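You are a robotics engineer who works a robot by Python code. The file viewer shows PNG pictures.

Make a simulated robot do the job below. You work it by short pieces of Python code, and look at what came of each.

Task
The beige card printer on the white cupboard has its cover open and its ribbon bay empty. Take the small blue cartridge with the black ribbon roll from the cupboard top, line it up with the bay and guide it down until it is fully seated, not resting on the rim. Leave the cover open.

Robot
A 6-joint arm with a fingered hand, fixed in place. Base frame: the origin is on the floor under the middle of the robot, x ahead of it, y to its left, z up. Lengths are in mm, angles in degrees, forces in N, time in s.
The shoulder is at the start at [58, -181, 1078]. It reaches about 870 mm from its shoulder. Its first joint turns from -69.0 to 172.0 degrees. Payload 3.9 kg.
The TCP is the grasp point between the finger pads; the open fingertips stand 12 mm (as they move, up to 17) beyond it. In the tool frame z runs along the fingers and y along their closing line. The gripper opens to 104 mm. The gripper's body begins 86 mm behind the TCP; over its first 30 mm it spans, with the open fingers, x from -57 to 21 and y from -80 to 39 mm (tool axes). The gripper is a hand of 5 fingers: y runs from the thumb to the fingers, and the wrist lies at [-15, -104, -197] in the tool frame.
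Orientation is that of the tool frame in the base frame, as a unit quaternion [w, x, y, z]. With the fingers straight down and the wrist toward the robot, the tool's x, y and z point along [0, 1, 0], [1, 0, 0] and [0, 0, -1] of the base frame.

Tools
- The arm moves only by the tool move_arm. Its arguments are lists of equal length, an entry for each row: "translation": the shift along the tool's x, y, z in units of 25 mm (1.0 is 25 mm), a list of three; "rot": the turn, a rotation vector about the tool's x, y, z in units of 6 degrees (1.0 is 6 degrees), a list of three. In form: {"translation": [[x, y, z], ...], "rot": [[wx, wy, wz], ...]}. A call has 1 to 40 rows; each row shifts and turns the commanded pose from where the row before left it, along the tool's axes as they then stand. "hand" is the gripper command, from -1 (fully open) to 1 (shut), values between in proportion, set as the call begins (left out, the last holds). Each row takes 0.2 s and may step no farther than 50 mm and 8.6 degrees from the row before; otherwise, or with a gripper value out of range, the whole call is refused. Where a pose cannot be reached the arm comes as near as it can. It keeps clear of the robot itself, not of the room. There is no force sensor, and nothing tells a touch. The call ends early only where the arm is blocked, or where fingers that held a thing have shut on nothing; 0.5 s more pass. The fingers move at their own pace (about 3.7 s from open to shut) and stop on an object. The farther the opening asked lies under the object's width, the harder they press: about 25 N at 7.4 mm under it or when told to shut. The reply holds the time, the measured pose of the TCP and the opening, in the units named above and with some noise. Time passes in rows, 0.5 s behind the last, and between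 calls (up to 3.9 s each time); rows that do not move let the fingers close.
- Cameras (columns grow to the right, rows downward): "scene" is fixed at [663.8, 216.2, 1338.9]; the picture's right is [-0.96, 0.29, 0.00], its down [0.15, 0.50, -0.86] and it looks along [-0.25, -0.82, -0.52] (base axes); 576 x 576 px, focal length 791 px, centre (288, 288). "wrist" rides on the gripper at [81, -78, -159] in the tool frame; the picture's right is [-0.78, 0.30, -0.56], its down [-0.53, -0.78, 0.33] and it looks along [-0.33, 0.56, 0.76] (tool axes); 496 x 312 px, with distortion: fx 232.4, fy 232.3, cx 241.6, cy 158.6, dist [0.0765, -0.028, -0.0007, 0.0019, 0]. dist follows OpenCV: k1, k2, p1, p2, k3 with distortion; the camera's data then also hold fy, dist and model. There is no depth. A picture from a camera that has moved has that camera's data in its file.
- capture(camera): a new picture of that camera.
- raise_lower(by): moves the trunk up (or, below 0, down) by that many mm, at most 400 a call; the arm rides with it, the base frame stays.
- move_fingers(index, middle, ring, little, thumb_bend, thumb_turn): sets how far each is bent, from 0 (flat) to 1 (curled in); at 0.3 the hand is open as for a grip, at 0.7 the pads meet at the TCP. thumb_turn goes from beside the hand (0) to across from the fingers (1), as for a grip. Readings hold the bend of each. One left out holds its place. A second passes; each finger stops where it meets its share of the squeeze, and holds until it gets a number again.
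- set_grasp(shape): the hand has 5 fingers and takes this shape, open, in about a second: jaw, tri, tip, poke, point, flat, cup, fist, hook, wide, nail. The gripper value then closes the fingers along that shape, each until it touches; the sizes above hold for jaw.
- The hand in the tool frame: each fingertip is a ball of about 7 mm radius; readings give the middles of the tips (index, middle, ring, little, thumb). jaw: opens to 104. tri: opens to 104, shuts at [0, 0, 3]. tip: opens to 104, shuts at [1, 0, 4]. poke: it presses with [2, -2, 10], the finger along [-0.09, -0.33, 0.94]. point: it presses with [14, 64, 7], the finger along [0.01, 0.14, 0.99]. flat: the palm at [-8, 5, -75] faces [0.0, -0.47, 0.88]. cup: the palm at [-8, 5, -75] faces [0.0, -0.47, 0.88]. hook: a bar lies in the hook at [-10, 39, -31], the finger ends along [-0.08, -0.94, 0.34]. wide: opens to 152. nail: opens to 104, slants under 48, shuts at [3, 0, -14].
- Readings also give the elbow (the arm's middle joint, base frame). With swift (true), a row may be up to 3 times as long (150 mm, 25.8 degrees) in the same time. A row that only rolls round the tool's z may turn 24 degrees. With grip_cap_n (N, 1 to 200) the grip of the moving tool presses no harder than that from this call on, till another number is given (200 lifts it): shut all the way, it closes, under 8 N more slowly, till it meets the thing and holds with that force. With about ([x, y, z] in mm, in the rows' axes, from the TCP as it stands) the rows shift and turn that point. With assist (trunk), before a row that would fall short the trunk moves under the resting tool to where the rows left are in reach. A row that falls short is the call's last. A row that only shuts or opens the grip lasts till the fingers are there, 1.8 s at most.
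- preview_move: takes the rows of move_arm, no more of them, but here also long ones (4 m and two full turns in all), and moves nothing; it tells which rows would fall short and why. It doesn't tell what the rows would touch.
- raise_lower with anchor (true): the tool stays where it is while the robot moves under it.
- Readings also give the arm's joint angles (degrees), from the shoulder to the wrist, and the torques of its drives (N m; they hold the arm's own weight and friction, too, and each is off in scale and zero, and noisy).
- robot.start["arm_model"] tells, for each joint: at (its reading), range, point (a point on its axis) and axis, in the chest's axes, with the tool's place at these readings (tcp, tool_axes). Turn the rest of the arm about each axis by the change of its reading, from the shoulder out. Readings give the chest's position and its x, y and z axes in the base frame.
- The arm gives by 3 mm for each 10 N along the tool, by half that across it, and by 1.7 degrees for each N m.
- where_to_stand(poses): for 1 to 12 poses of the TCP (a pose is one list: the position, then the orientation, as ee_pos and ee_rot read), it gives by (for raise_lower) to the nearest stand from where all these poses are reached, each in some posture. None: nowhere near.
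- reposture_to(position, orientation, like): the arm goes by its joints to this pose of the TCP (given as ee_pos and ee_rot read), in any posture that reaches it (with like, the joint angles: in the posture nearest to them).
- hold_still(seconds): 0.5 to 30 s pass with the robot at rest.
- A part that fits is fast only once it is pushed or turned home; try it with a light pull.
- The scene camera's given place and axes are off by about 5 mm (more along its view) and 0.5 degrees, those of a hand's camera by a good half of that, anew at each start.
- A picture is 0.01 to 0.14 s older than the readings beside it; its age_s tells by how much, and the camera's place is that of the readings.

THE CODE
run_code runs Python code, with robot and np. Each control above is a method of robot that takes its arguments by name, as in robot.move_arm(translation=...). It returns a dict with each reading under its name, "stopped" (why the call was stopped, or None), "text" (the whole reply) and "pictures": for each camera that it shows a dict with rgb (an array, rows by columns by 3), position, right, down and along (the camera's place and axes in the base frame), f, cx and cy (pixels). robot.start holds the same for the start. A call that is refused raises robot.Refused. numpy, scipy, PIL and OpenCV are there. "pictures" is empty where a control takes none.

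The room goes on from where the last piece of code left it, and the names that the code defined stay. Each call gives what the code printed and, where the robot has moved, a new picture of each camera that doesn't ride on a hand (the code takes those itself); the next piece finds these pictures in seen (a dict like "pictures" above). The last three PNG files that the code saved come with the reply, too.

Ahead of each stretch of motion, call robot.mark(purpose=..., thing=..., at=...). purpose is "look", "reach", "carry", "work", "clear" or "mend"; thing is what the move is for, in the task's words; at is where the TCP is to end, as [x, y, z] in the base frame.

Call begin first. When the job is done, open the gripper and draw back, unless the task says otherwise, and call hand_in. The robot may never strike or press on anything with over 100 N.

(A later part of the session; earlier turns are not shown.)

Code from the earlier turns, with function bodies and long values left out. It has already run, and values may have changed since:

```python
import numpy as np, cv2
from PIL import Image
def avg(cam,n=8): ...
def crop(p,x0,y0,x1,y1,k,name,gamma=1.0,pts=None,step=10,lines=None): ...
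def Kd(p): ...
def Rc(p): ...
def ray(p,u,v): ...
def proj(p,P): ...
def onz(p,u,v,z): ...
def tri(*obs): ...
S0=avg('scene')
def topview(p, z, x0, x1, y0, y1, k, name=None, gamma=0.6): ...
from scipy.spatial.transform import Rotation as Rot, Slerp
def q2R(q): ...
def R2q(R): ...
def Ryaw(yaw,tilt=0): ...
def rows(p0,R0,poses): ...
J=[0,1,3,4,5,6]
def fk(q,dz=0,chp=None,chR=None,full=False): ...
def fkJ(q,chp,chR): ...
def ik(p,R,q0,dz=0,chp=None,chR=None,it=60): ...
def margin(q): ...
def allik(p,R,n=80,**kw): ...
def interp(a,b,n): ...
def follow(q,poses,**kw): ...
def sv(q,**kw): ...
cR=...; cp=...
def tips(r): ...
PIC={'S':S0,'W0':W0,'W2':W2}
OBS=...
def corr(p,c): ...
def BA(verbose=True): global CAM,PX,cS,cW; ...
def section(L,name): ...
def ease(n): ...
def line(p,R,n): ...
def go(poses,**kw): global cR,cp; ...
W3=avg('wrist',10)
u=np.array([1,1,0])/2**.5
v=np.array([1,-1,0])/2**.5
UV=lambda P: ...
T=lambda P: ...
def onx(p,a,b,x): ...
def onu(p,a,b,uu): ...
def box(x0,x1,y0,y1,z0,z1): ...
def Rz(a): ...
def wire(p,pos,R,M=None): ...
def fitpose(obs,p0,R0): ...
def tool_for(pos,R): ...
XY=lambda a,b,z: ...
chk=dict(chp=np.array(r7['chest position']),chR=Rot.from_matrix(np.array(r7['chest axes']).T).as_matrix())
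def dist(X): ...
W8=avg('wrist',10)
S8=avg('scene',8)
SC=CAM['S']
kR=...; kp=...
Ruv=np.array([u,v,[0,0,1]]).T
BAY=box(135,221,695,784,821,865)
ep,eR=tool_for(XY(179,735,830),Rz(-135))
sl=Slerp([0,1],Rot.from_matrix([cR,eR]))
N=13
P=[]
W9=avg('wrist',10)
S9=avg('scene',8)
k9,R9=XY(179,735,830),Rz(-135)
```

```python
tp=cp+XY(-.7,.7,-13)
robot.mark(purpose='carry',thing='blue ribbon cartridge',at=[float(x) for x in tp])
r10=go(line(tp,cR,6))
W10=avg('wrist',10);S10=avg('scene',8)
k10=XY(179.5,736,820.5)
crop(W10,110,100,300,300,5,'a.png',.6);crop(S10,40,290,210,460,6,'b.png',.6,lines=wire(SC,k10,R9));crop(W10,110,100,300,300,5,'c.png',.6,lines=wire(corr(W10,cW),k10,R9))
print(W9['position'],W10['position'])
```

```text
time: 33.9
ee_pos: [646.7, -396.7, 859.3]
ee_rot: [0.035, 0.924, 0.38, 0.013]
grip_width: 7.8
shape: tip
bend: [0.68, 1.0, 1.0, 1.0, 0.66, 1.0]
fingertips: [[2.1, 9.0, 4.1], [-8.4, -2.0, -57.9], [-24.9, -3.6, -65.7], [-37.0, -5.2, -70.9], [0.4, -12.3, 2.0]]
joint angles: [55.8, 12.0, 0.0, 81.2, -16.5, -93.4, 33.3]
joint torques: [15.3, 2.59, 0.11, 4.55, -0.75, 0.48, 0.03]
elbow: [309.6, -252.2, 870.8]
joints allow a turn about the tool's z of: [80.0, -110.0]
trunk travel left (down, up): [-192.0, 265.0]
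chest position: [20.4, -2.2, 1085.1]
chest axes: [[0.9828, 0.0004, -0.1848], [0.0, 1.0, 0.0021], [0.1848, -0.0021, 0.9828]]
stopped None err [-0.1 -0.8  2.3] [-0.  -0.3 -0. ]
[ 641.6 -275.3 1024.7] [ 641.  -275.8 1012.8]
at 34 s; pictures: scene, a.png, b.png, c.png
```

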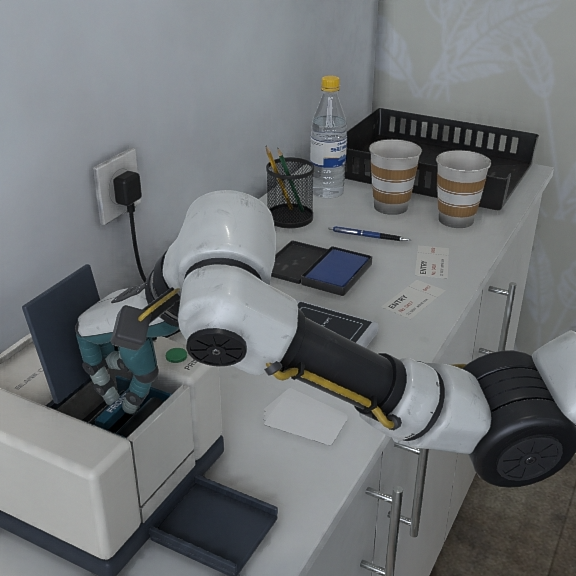

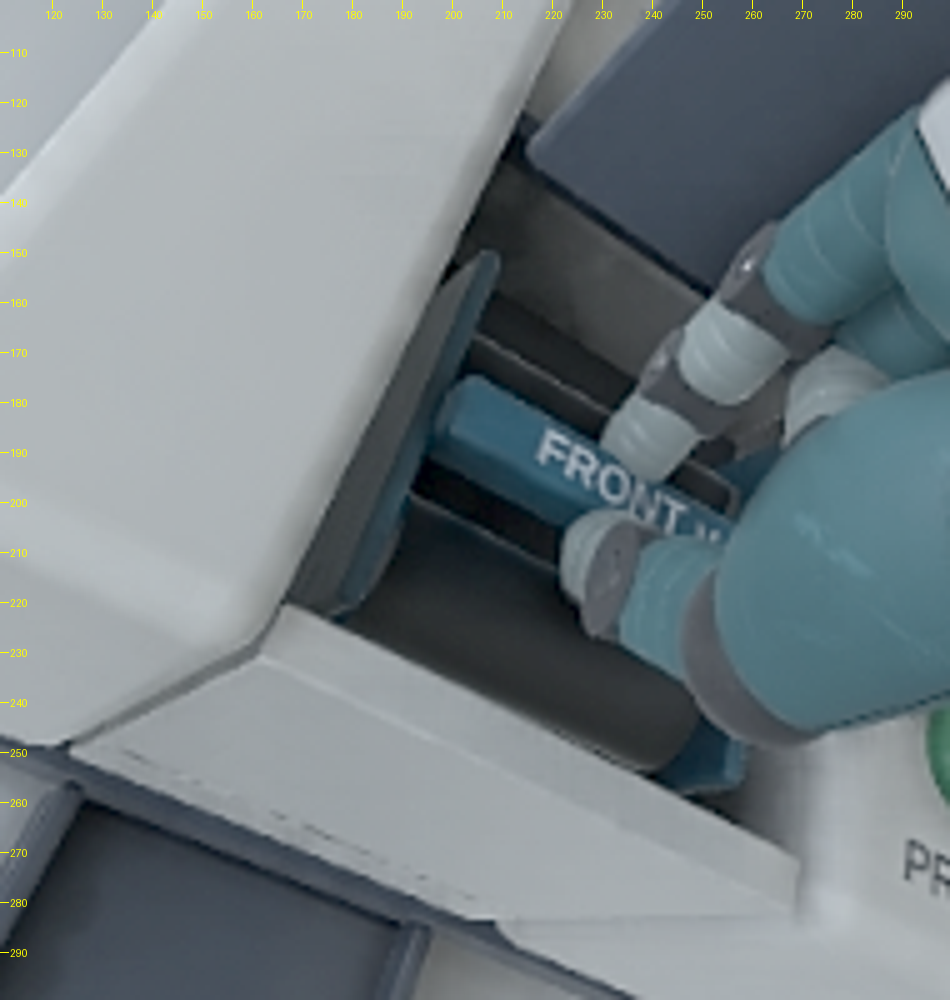

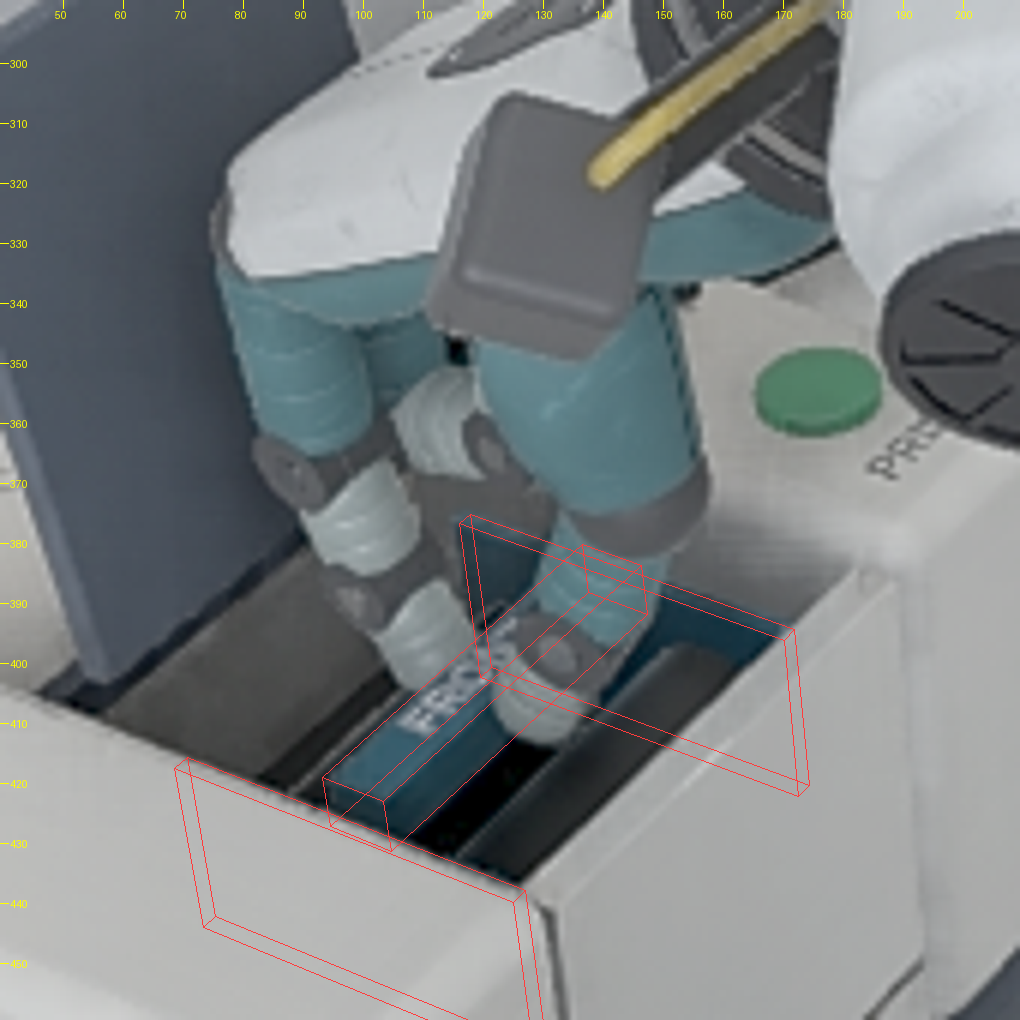

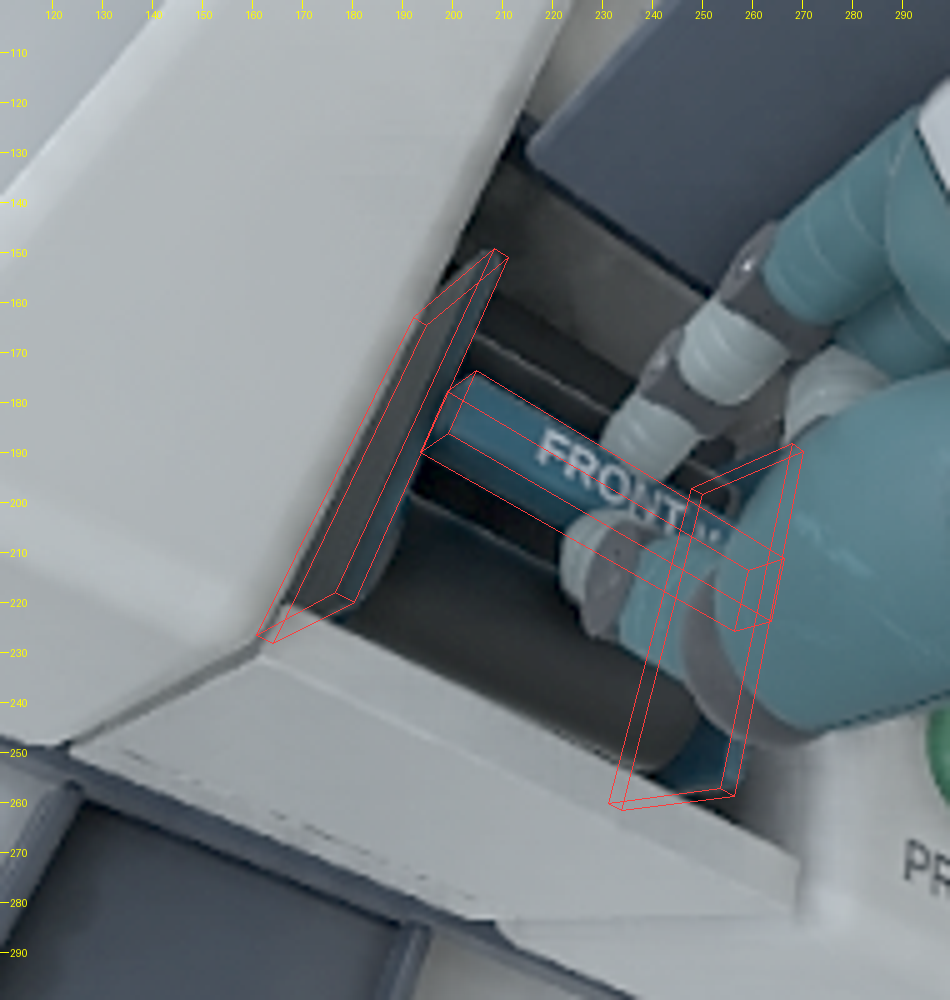

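```python
a=UV(cp);endp=XY(a[0],a[1]-55,970)
ctrl=np.array([cp+[0,0,2],XY(a[0],a[1]-2,900),XY(a[0],a[1]-8,945),endp])
bz=lambda t:(1-t)**3*ctrl[0]+3*t*(1-t)**2*ctrl[1]+3*t*t*(1-t)*ctrl[2]+t**3*ctrl[3]
P=[(bz(t),cR) for t in ease(11)]
pv=robot.preview_move(**rows(cp,cR,P))['text'];print(pv);assert pv.startswith('every')
robot.mark(purpose='clear',thing='blue ribbon cartridge',at=[float(x) for x in endp])
r11=go(line(cp+[0,0,2],cR,3),hand=0.58)
assert r11['grip_width']>17
r12=go(P)
W12=avg('wrist',10);S12=avg('scene',8)
crop(W12,100,90,260,250,6,'a.png',.6);crop(S12,10,250,230,470,5,'b.png',.6)
d=np.abs(S12['rgb'].astype(int)-S0['rgb']).max(2);Image.fromarray(np.clip(d*5,0,255).astype(np.uint8)).resize((864,864)).save('c.png')
```

```text
every row is in reach
fingertips at the last pose, as now bent (base frame): [[616.0, -362.0, 966.0], [598.0, -358.0, 1027.0], [584.0, -368.0, 1035.0], [575.0, -375.0, 1040.0], [600.0, -348.0, 967.0]]
time: 35.7
ee_pos: [646.1, -394.9, 858.6]
ee_rot: [0.033, 0.925, 0.379, 0.013]
grip_width: 22.7
shape: tip
bend: [0.61, 0.93, 0.95, 0.97, 0.61, 1.0]
fingertips: [[1.3, 17.6, 4.1], [-9.6, -4.0, -46.3], [-25.7, -7.0, -56.4], [-36.8, -7.3, -62.5], [-0.3, -22.1, 3.6]]
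joint angles: [55.8, 11.9, 0.0, 81.3, -16.5, -93.7, 33.3]
joint torques: [16.47, 2.46, 0.15, 5.43, -0.78, 0.15, -0.05]
elbow: [309.6, -252.2, 870.8]
joints allow a turn about the tool's z of: [80.0, -120.0]
trunk travel left (down, up): [-192.0, 265.0]
chest position: [22.0, -2.4, 1084.4]
chest axes: [[0.9827, 0.0005, -0.1854], [0.0, 1.0, 0.0025], [0.1854, -0.0025, 0.9827]]
stopped None err [-0.7  1.  -0.4] [ 0.2 -0.2 -0.2]
time: 38.3
ee_pos: [609.0, -357.0, 970.1]
ee_rot: [0.033, 0.925, 0.379, 0.013]
grip_width: 21.2
shape: tip
bend: [0.61, 0.93, 0.95, 0.97, 0.62, 1.0]
fingertips: [[1.3, 17.6, 4.1], [-9.6, -4.0, -46.3], [-24.9, -7.2, -54.1], [-36.8, -7.3, -62.5], [0.2, -18.9, 2.6]]
joint angles: [64.9, 7.4, 0.0, 91.4, -22.9, -111.2, 25.5]
joint torques: [18.79, 2.03, 0.02, 4.91, -0.86, 0.62, -0.06]
elbow: [340.7, -223.5, 912.0]
joints allow a turn about the tool's z of: [30.0, -90.0]
trunk travel left (down, up): [-192.0, 265.0]
chest position: [22.3, -2.3, 1084.4]
chest axes: [[0.9826, 0.0004, -0.1857], [0.0, 1.0, 0.0024], [0.1857, -0.0024, 0.9826]]
stopped None err [1.1 0.  0.1] [ 0.2 -0.2 -0.2]
at 38 s; pictures: scene, a.png, b.png, c.png
```

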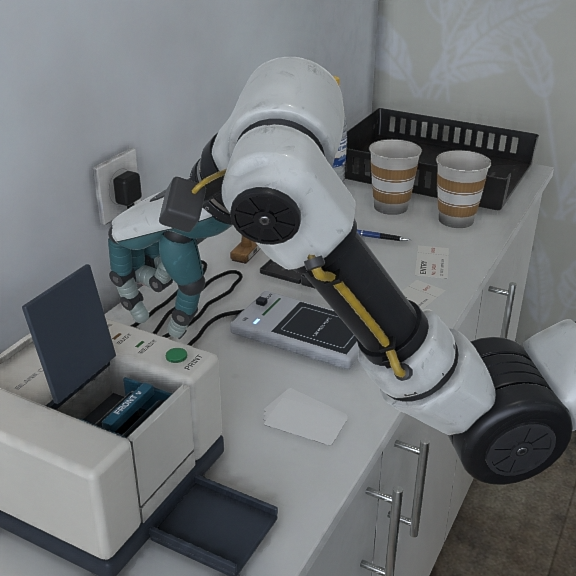

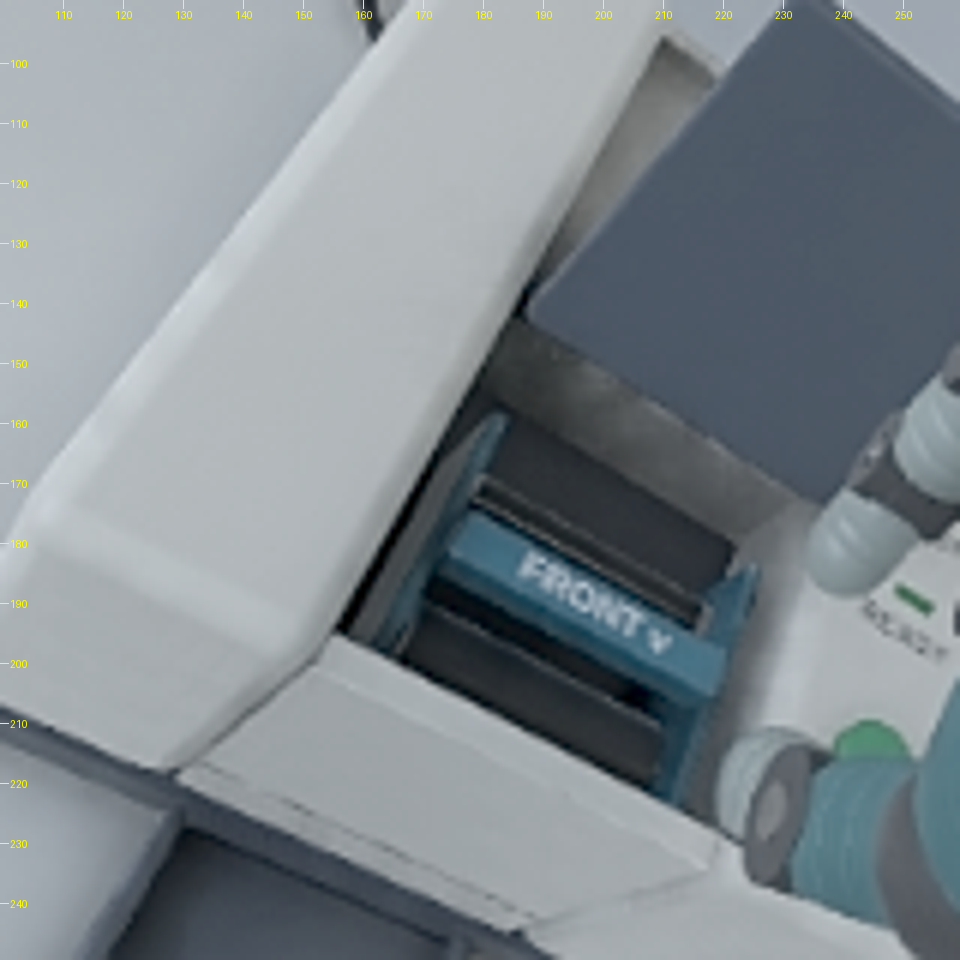

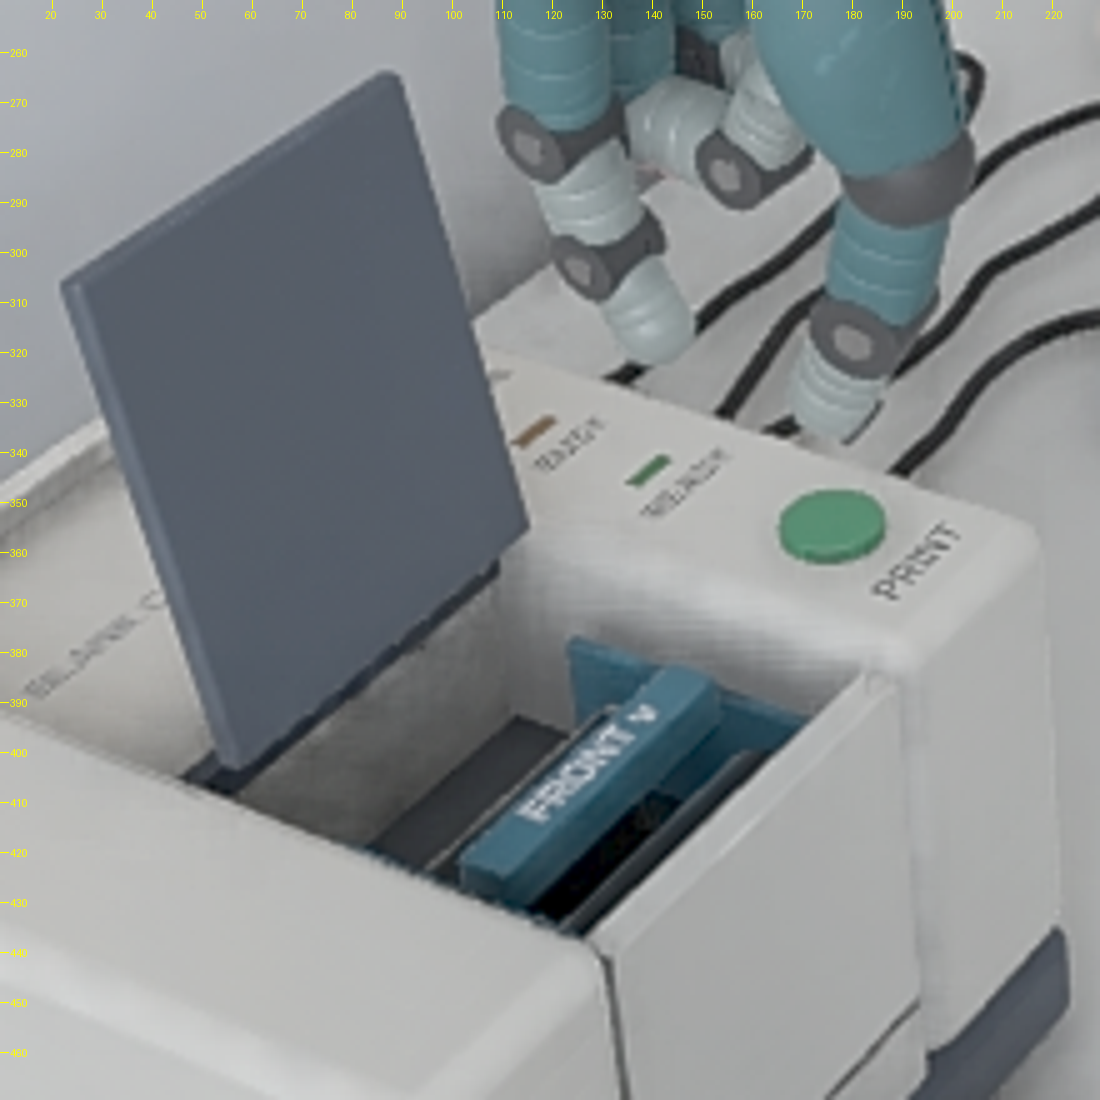

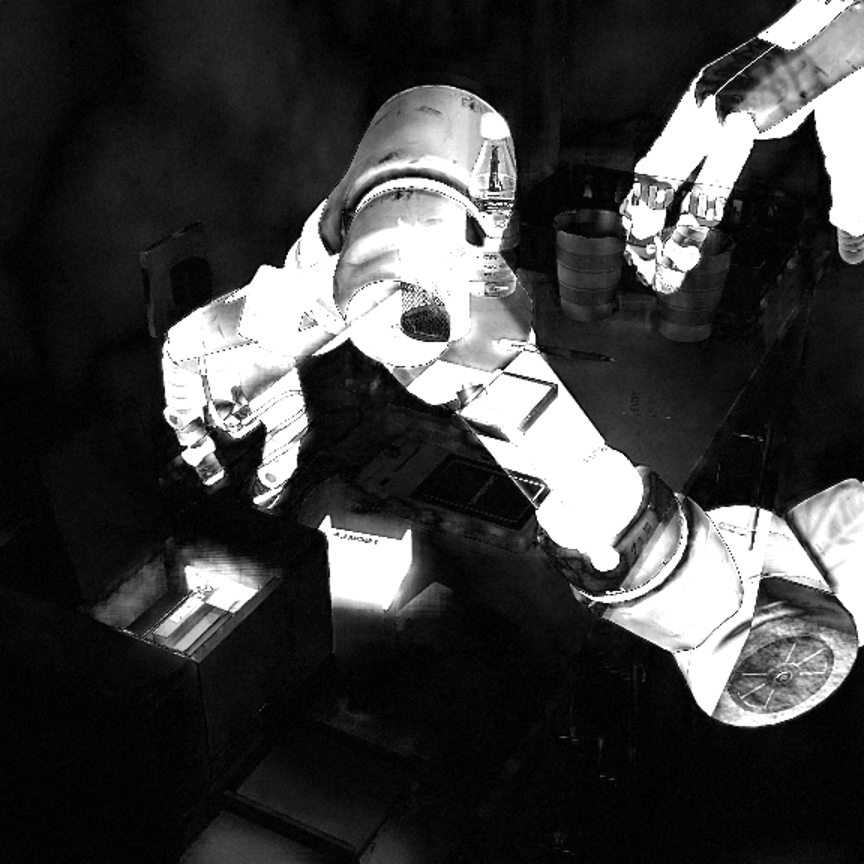

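```python
w=corr(W12,cW)
print('check',proj(w,PX['frontin+']),proj(w,PX['coverbot+']),proj(w,PX['frontin-']),proj(w,PX['ready']))
kp,kR=fitpose([(w,'Lbt',(182.8,158.3)),(w,'Rbt',(224.7,183.5)),(w,'barLb',(177.5,174.5)),(w,'barLf',(173.7,181.5)),(w,[32.8,5.5,38.8],(220.3,197.7)),(w,[32.8,-5.5,38.8],(218,205.5)),
 (SC,'Rbt',(124,377)),(SC,'barLb',(102,421.3)),(SC,'barLf',(111.3,425)),(SC,[32.8,5.5,38.8],(143.5,382.7)),(SC,[32.8,-5.5,38.8],(152.5,386))],k10,R9)
c=np.array([UV(kp+kR@[x,y,0]) for x in(-37,37) for y in(-33,33)]);print(c)
print('floor back corner',UV(tri((SC,113,392.5),(w,222,179.7))[0]),'hub',UV(onu(SC,131,388.5,136)))
crop(W12,0,0,496,312,2,'a.png',.7,step=50);crop(W3,330,85,410,165,12,'b.png',.9);crop(W12,140,130,250,245,9,'c.png',.5,lines=wire(w,kp,kR))
```

```text
check [[156.3 195.4]] [[186.9 142.1]] [[219.3 228.1]] [[252.3 189.4]]
res [-0.2  0.2  0.5  0.3  0.1  0.2  0.2  0.5 -0.3  0.7 -0.5  0.2 -0.8  0.3
 -0.6 -0.1 -0.2  0.  -0.  -0.4  0.2 -0.3]
pos [ 642.1 -390.5  819.7] [177.9 730.2 819.7] ypr [-134.2    0.2    1.8]
[[214.4 696.7 818.8]
 [215.3 762.7 820.8]
 [140.4 697.7 818.6]
 [141.3 763.6 820.6]]
floor back corner [136.3 785.5 821. ] hub [136.  759.9 835.3]
at 38 s; pictures: a.png, b.png, c.png
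```

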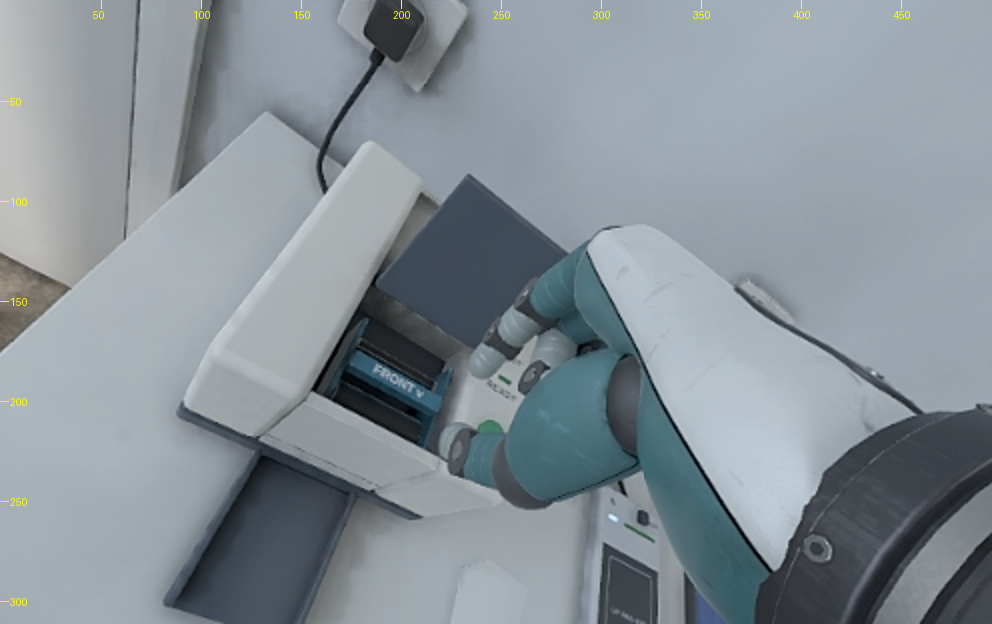

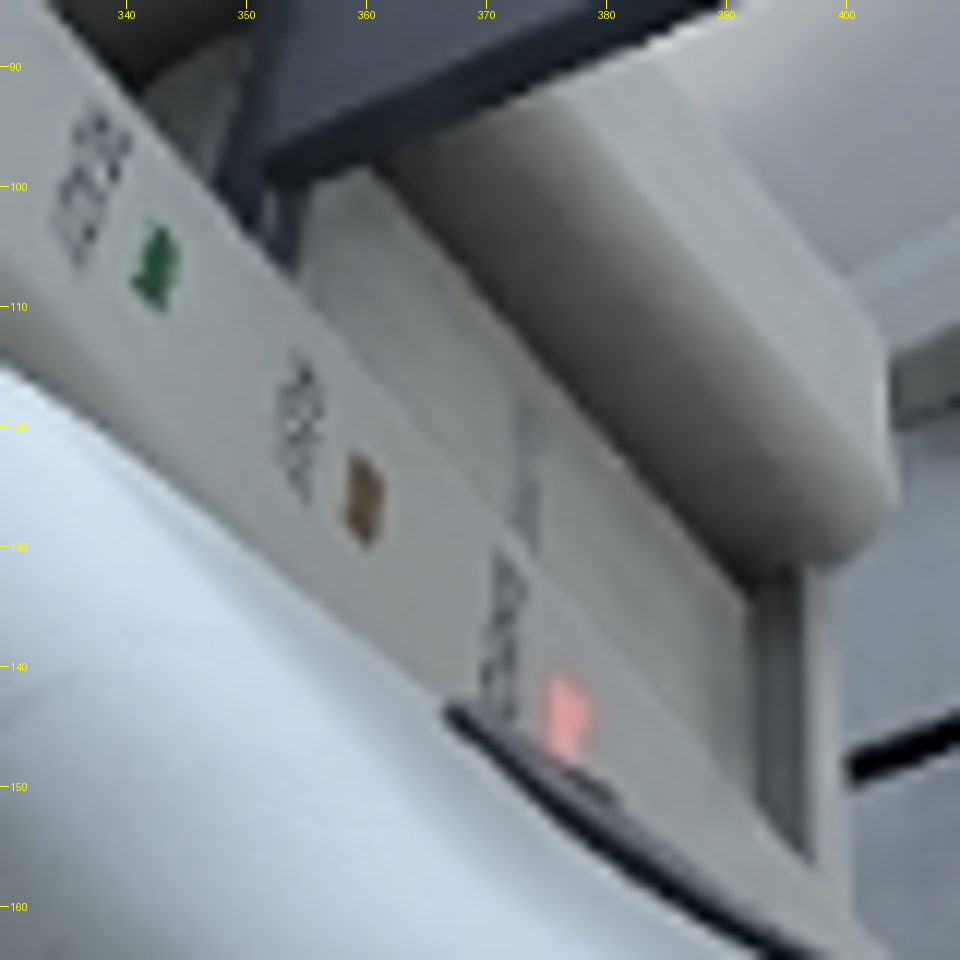

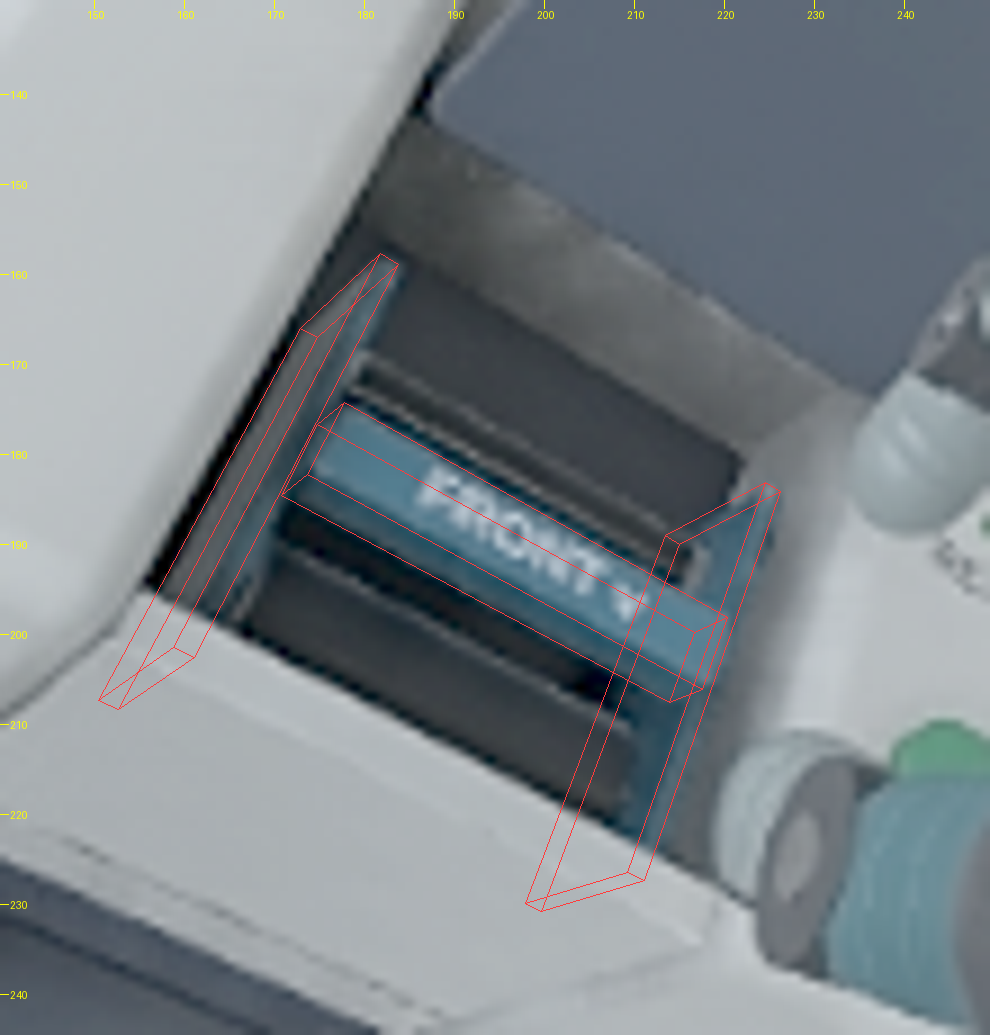

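```python
led=onz(CAM['W3'],376.8,144.3,871.5);print(UV(led),UV(w['position']),proj(w,led),proj(SC,led))
crop(W12,230,125,310,205,12,'a.png',.8,pts=proj(w,led))
def uvview(p,z,u0,u1,v0,v1,k):
    A,B=np.meshgrid(np.arange(u1,u0,-1/k),np.arange(v1,v0,-1/k));Pp=A.reshape(-1,1)*u+B.reshape(-1,1)*v+[0,0,z]
    m=proj(p,Pp).reshape(*A.shape,2).astype(np.float32);return cv2.remap(p['rgb'],m[...,0],m[...,1],cv2.INTER_CUBIC)
Image.fromarray(np.hstack([uvview(p,871.5,75,140,740,850,6) for p in (CAM['W3'],SC,w)])).save('b.png')
```

```text
[107.3 826.3 871.5] [ 260.1  592.3 1124.3] [[260.1 158.4]] [[ 93.7 328.3]]
at 38 s; pictures: a.png, b.png
```

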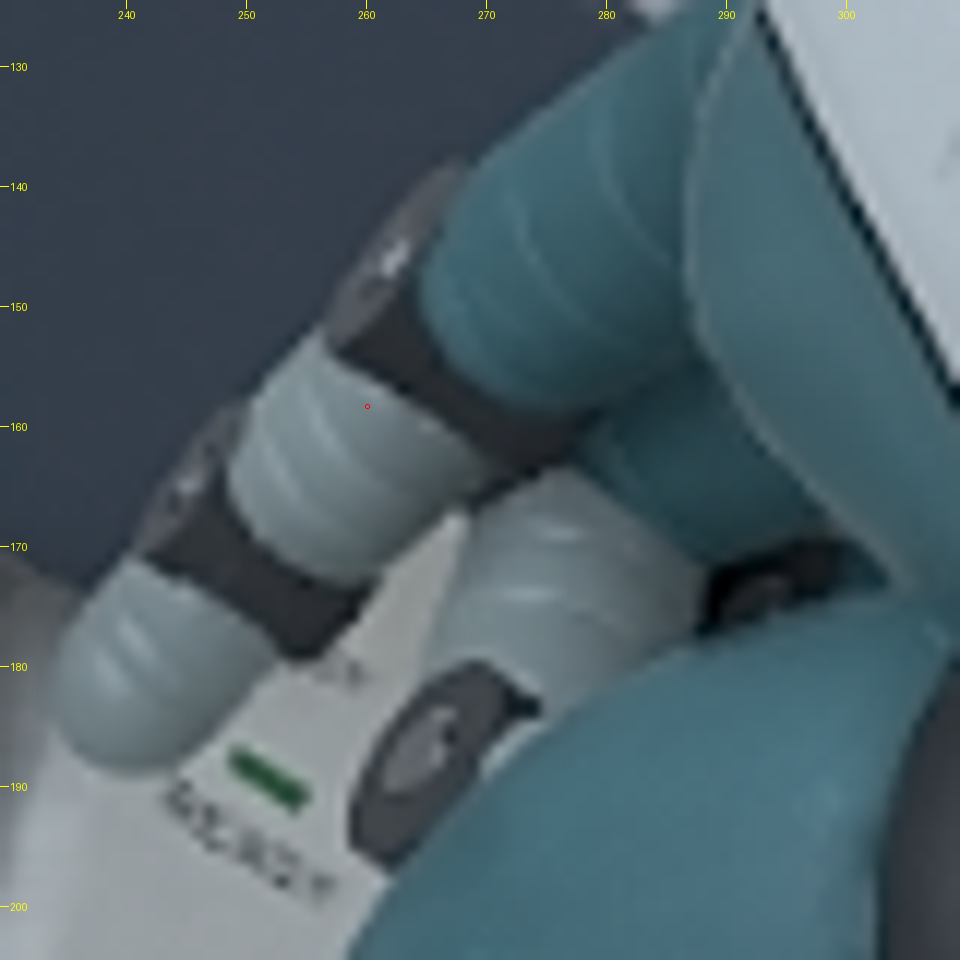

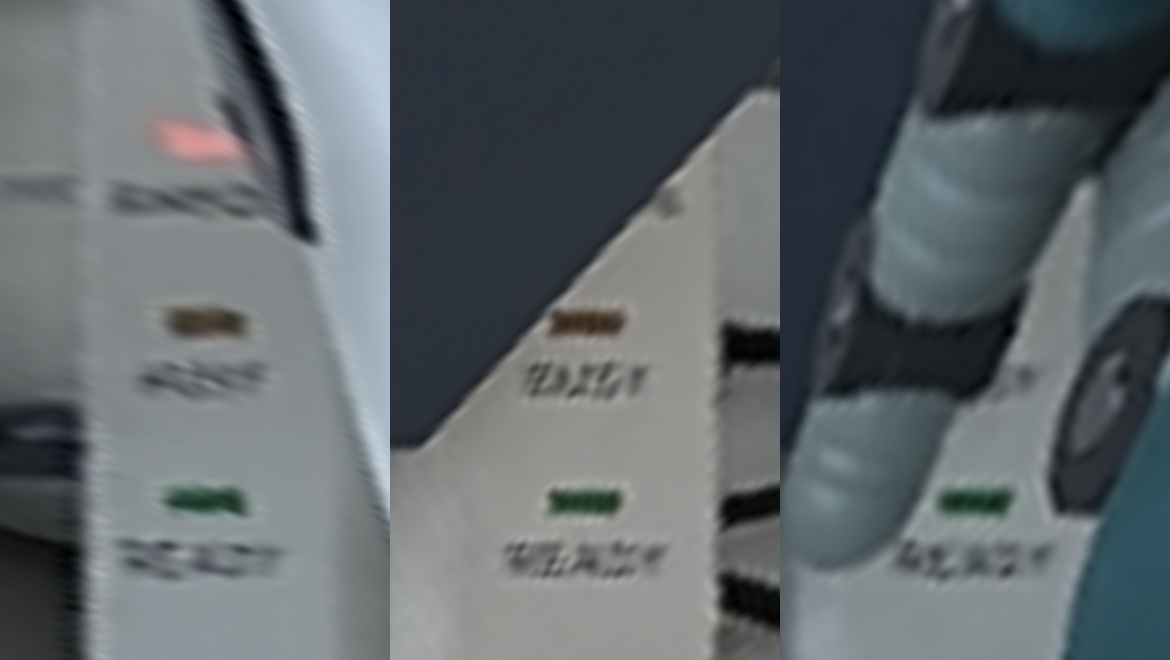

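```python
nR=Ryaw(-45,3);tip=np.array([1.3,58.6,1.8])
tp=XY(178.3,712,880)-nR@tip
P=line(tp,nR,13)
rest=[(XY(178.3,712,856.3)-nR@tip,nR),(XY(178.3,727.5,856.3)-nR@tip,nR),(XY(178.3,718,880)-nR@tip,nR),(XY(170,690,975)-nR@tip,nR)]
pv=robot.preview_move(**rows(cp,cR,P+rest))['text'];print(pv)
Q,E=follow(np.array(r12['joint angles'])[J],P[::4]+rest,**chk);print(Q.round(0),E)
assert pv.startswith('every')
robot.mark(purpose='mend',thing='blue ribbon cartridge',at=[float(x) for x in rest[1][0]])
r13=go(P,hand=-1)
W13=avg('wrist',8);S13=avg('scene',6)
print([UV(t) for t in tips(r13)])
crop(W13,160,60,330,230,6,'a.png',.6,pts=proj(corr(W13,cW),tips(r13)));crop(S13,60,280,280,480,5,'b.png',.6,pts=proj(SC,tips(r13)))
```

```text
would fall short: row 17 (row 17: joint 5 at its end (1 is at the shoulder); short by 27.0 mm and 0.0 degrees; the last pose is in reach with the trunk moved by 50.0 mm; with assist the robot looks for a place from which the rows are in reach)
fingertips at the last pose, as now bent (base frame): [[580.0, -339.0, 970.0], [555.0, -329.0, 1020.0], [541.0, -337.0, 1028.0], [532.0, -345.0, 1035.0], [553.0, -313.0, 969.0]]
[[  64.    8.   91.  -23. -111.   26.]
 [  60.    7.   94.  -22. -110.   27.]
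 [  53.    6.   97.  -23. -107.   29.]
 [  50.    5.   99.  -23. -106.   30.]
 [  47.    5.   98.  -22. -103.   32.]
 [  49.    7.   95.  -21. -102.   32.]
 [  51.    6.   97.  -22. -105.   30.]
 [  62.    4.  101.  -27. -118.   22.]] [0. 0. 0. 0. 0. 0. 0. 0.]
Traceback (most recent call last):
  File "code33", line 8, in <module>
    assert pv.startswith('every')
           ~~~~~~~~~~~~~^^^^^^^^^
AssertionError
at 38 s; pictures: scene
```

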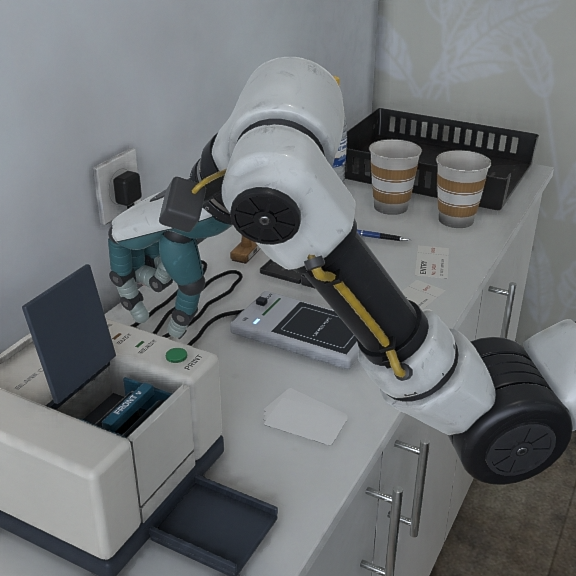

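```python
fR=Ryaw(-45,16);rest[-1]=(XY(175,685,985)-fR@tip,fR)
pv=robot.preview_move(**rows(cp,cR,P+rest))['text'];print(pv)
assert pv.startswith('every')
robot.mark(purpose='mend',thing='blue ribbon cartridge',at=[float(x) for x in rest[1][0]])
r13=go(P,hand=-1)
W13=avg('wrist',8);S13=avg('scene',6)
print([UV(t) for t in tips(r13)])
crop(W13,160,60,330,230,6,'a.png',.6,pts=proj(corr(W13,cW),tips(r13)));crop(S13,60,280,280,480,5,'b.png',.6,pts=proj(SC,tips(r13)))
```

```text
every row is in reach
fingertips at the last pose, as now bent (base frame): [[581.0, -333.0, 971.0], [549.0, -315.0, 1014.0], [534.0, -323.0, 1021.0], [524.0, -329.0, 1028.0], [555.0, -309.0, 962.0]]
time: 41.3
ee_pos: [586.7, -336.1, 878.4]
ee_rot: [0.024, 0.923, 0.384, 0.009]
grip_width: 97.6
shape: tip
bend: [0.3, 0.93, 0.95, 0.97, 0.35, 0.98]
fingertips: [[0.5, 58.7, 1.4], [-9.0, -3.2, -46.4], [-24.9, -7.2, -54.1], [-36.8, -7.3, -62.5], [0.1, -59.3, 1.3]]
joint angles: [50.5, 5.1, 0.0, 98.9, -22.9, -106.3, 29.6]
joint torques: [16.08, 1.71, 0.29, 5.8, -0.92, 0.73, 0.04]
elbow: [294.7, -210.5, 841.3]
joints allow a turn about the tool's z of: [40.0, -110.0]
trunk travel left (down, up): [-192.0, 265.0]
chest position: [22.0, -2.2, 1084.4]
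chest axes: [[0.9826, 0.0004, -0.1855], [0.0, 1.0, 0.0023], [0.1855, -0.0023, 0.9826]]
stopped None err [-0.5  0.8 -0.3] [-0.   0.1  0.2]
[array([177.9, 711.2, 880. ]), array([168.3, 647. , 924.6]), array([152.4, 642.6, 932.1]), array([140.5, 642.1, 940.5]), array([177.1, 593.4, 874.1])]
at 42 s; pictures: scene, a.png, b.png
```

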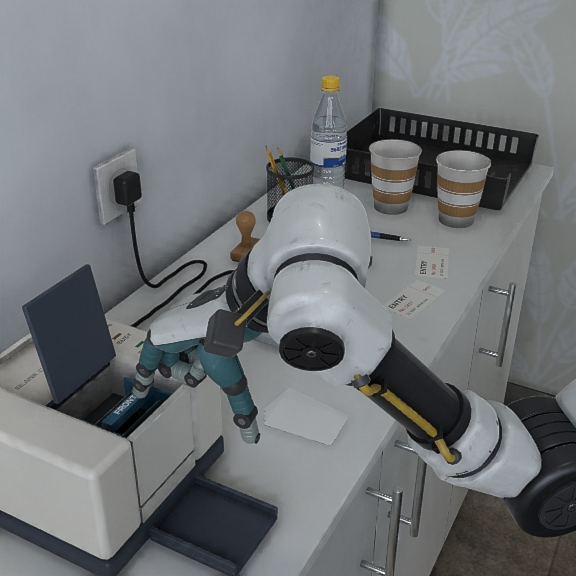

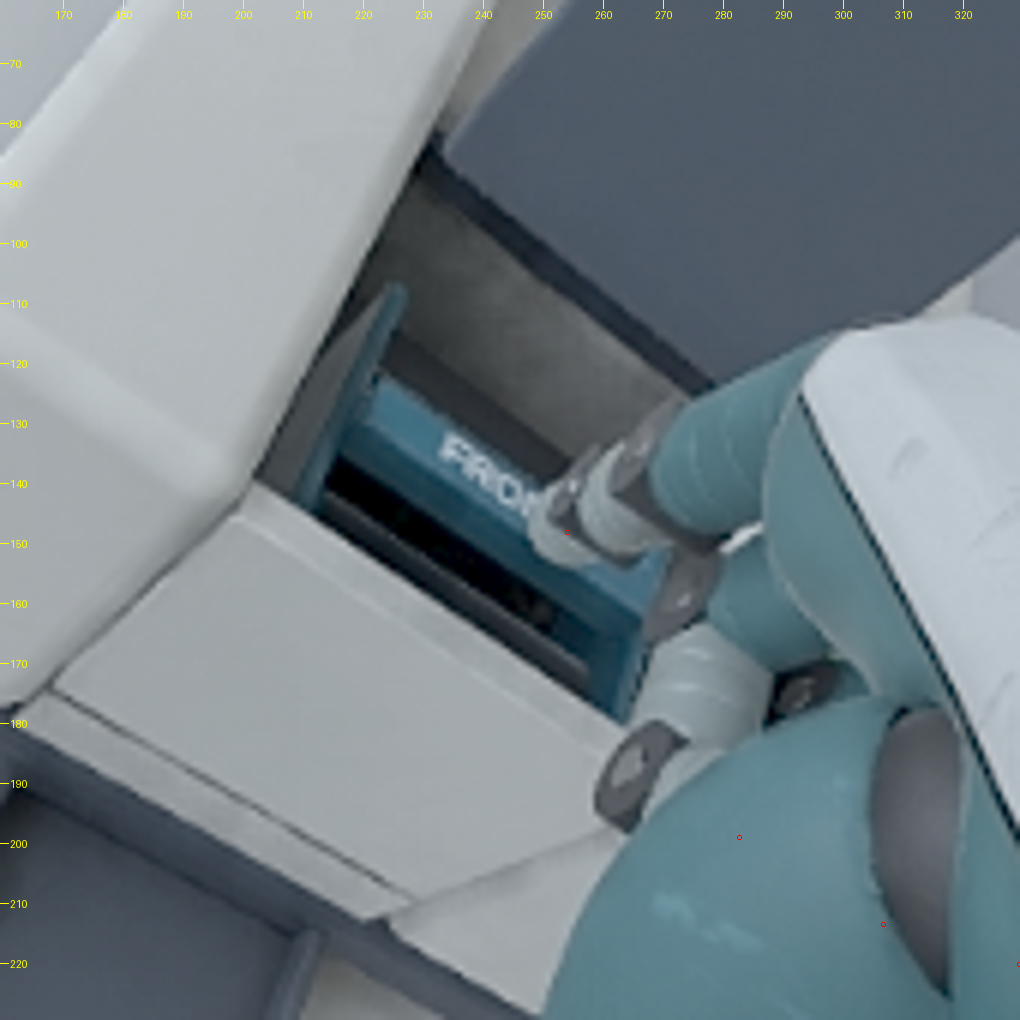

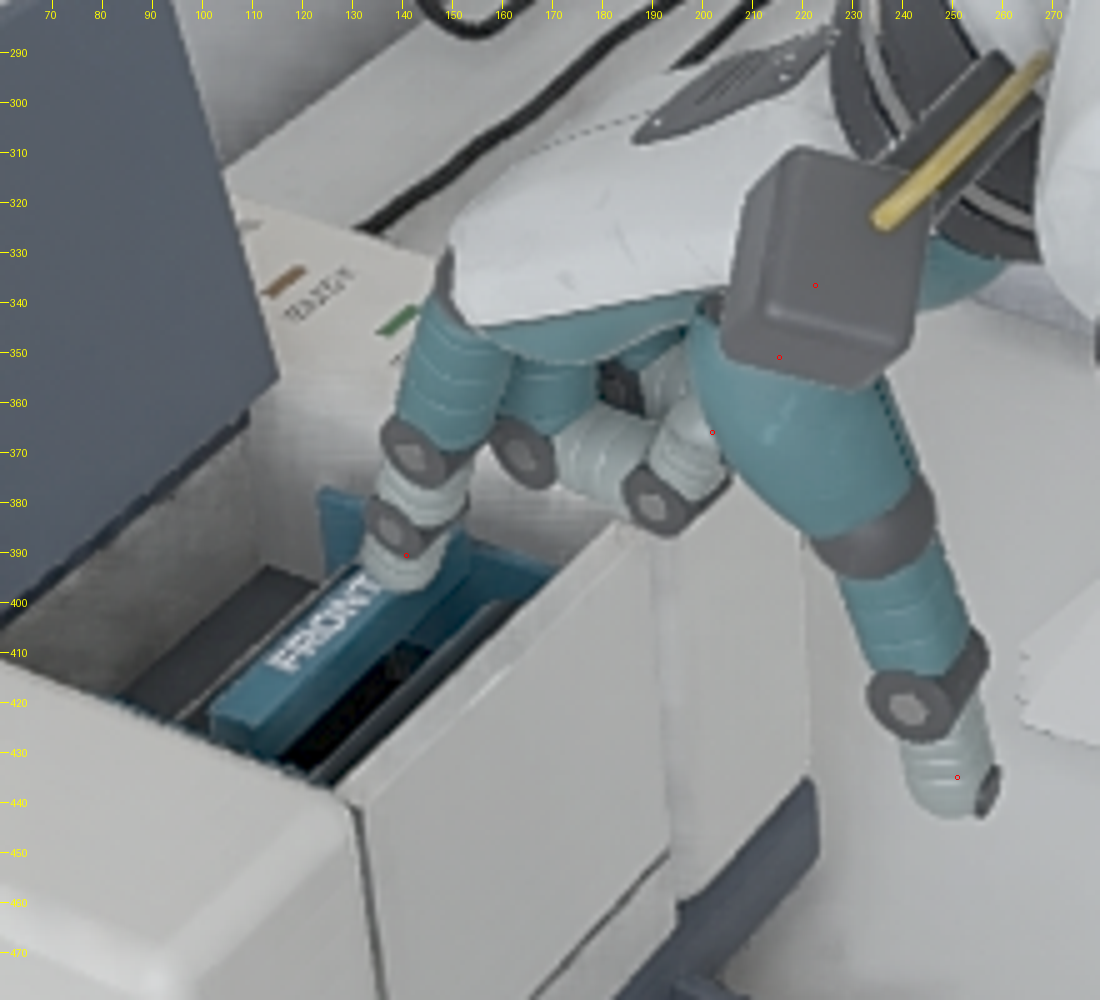

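```python
wp=[(712,877),(712,871),(712.3,864),(713,859),(715,856.8),(717.5,856.3),(720,856.3),(722.5,856.3),(725,856.3),(726.8,856.3),(727.7,856.3)]
r14=go([(XY(178.3,a,b)-nR@tip,nR) for a,b in wp])
W14=avg('wrist',8);S14=avg('scene',6)
print([UV(t) for t in tips(r14)])
kt=XY(178.5,740,820)
crop(W14,160,50,330,220,6,'a.png',.6,lines=wire(corr(W14,cW),kt,R9));crop(S14,40,320,200,460,7,'b.png',.6,lines=wire(SC,kt,R9))
```

```text
time: 46.4
ee_pos: [598.2, -348.5, 854.5]
ee_rot: [0.024, 0.923, 0.384, 0.009]
grip_width: 97.6
shape: tip
bend: [0.3, 0.93, 0.95, 0.97, 0.35, 0.98]
fingertips: [[0.5, 58.7, 1.4], [-9.0, -3.2, -46.4], [-24.9, -7.2, -54.1], [-36.8, -7.3, -62.5], [0.1, -59.3, 1.3]]
joint angles: [49.0, 6.9, 0.0, 95.7, -20.6, -102.2, 31.7]
joint torques: [16.75, 2.86, 0.06, 5.21, -0.86, 0.73, 0.03]
elbow: [287.4, -219.5, 840.5]
joints allow a turn about the tool's z of: [50.0, -120.0]
trunk travel left (down, up): [-192.0, 265.0]
chest position: [21.9, -2.3, 1084.4]
chest axes: [[0.9827, 0.0004, -0.1854], [0.0, 1.0, 0.0024], [0.1854, -0.0023, 0.9827]]
stopped None err [-0.1 -0.5 -0.5] [-0.   0.1  0.2]
[array([177.2, 728.1, 856.1]), array([167.6, 663.9, 900.7]), array([151.7, 659.5, 908.2]), array([139.8, 659. , 916.6]), array([176.5, 610.3, 850.2])]
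at 47 s; pictures: scene, a.png, b.png
```

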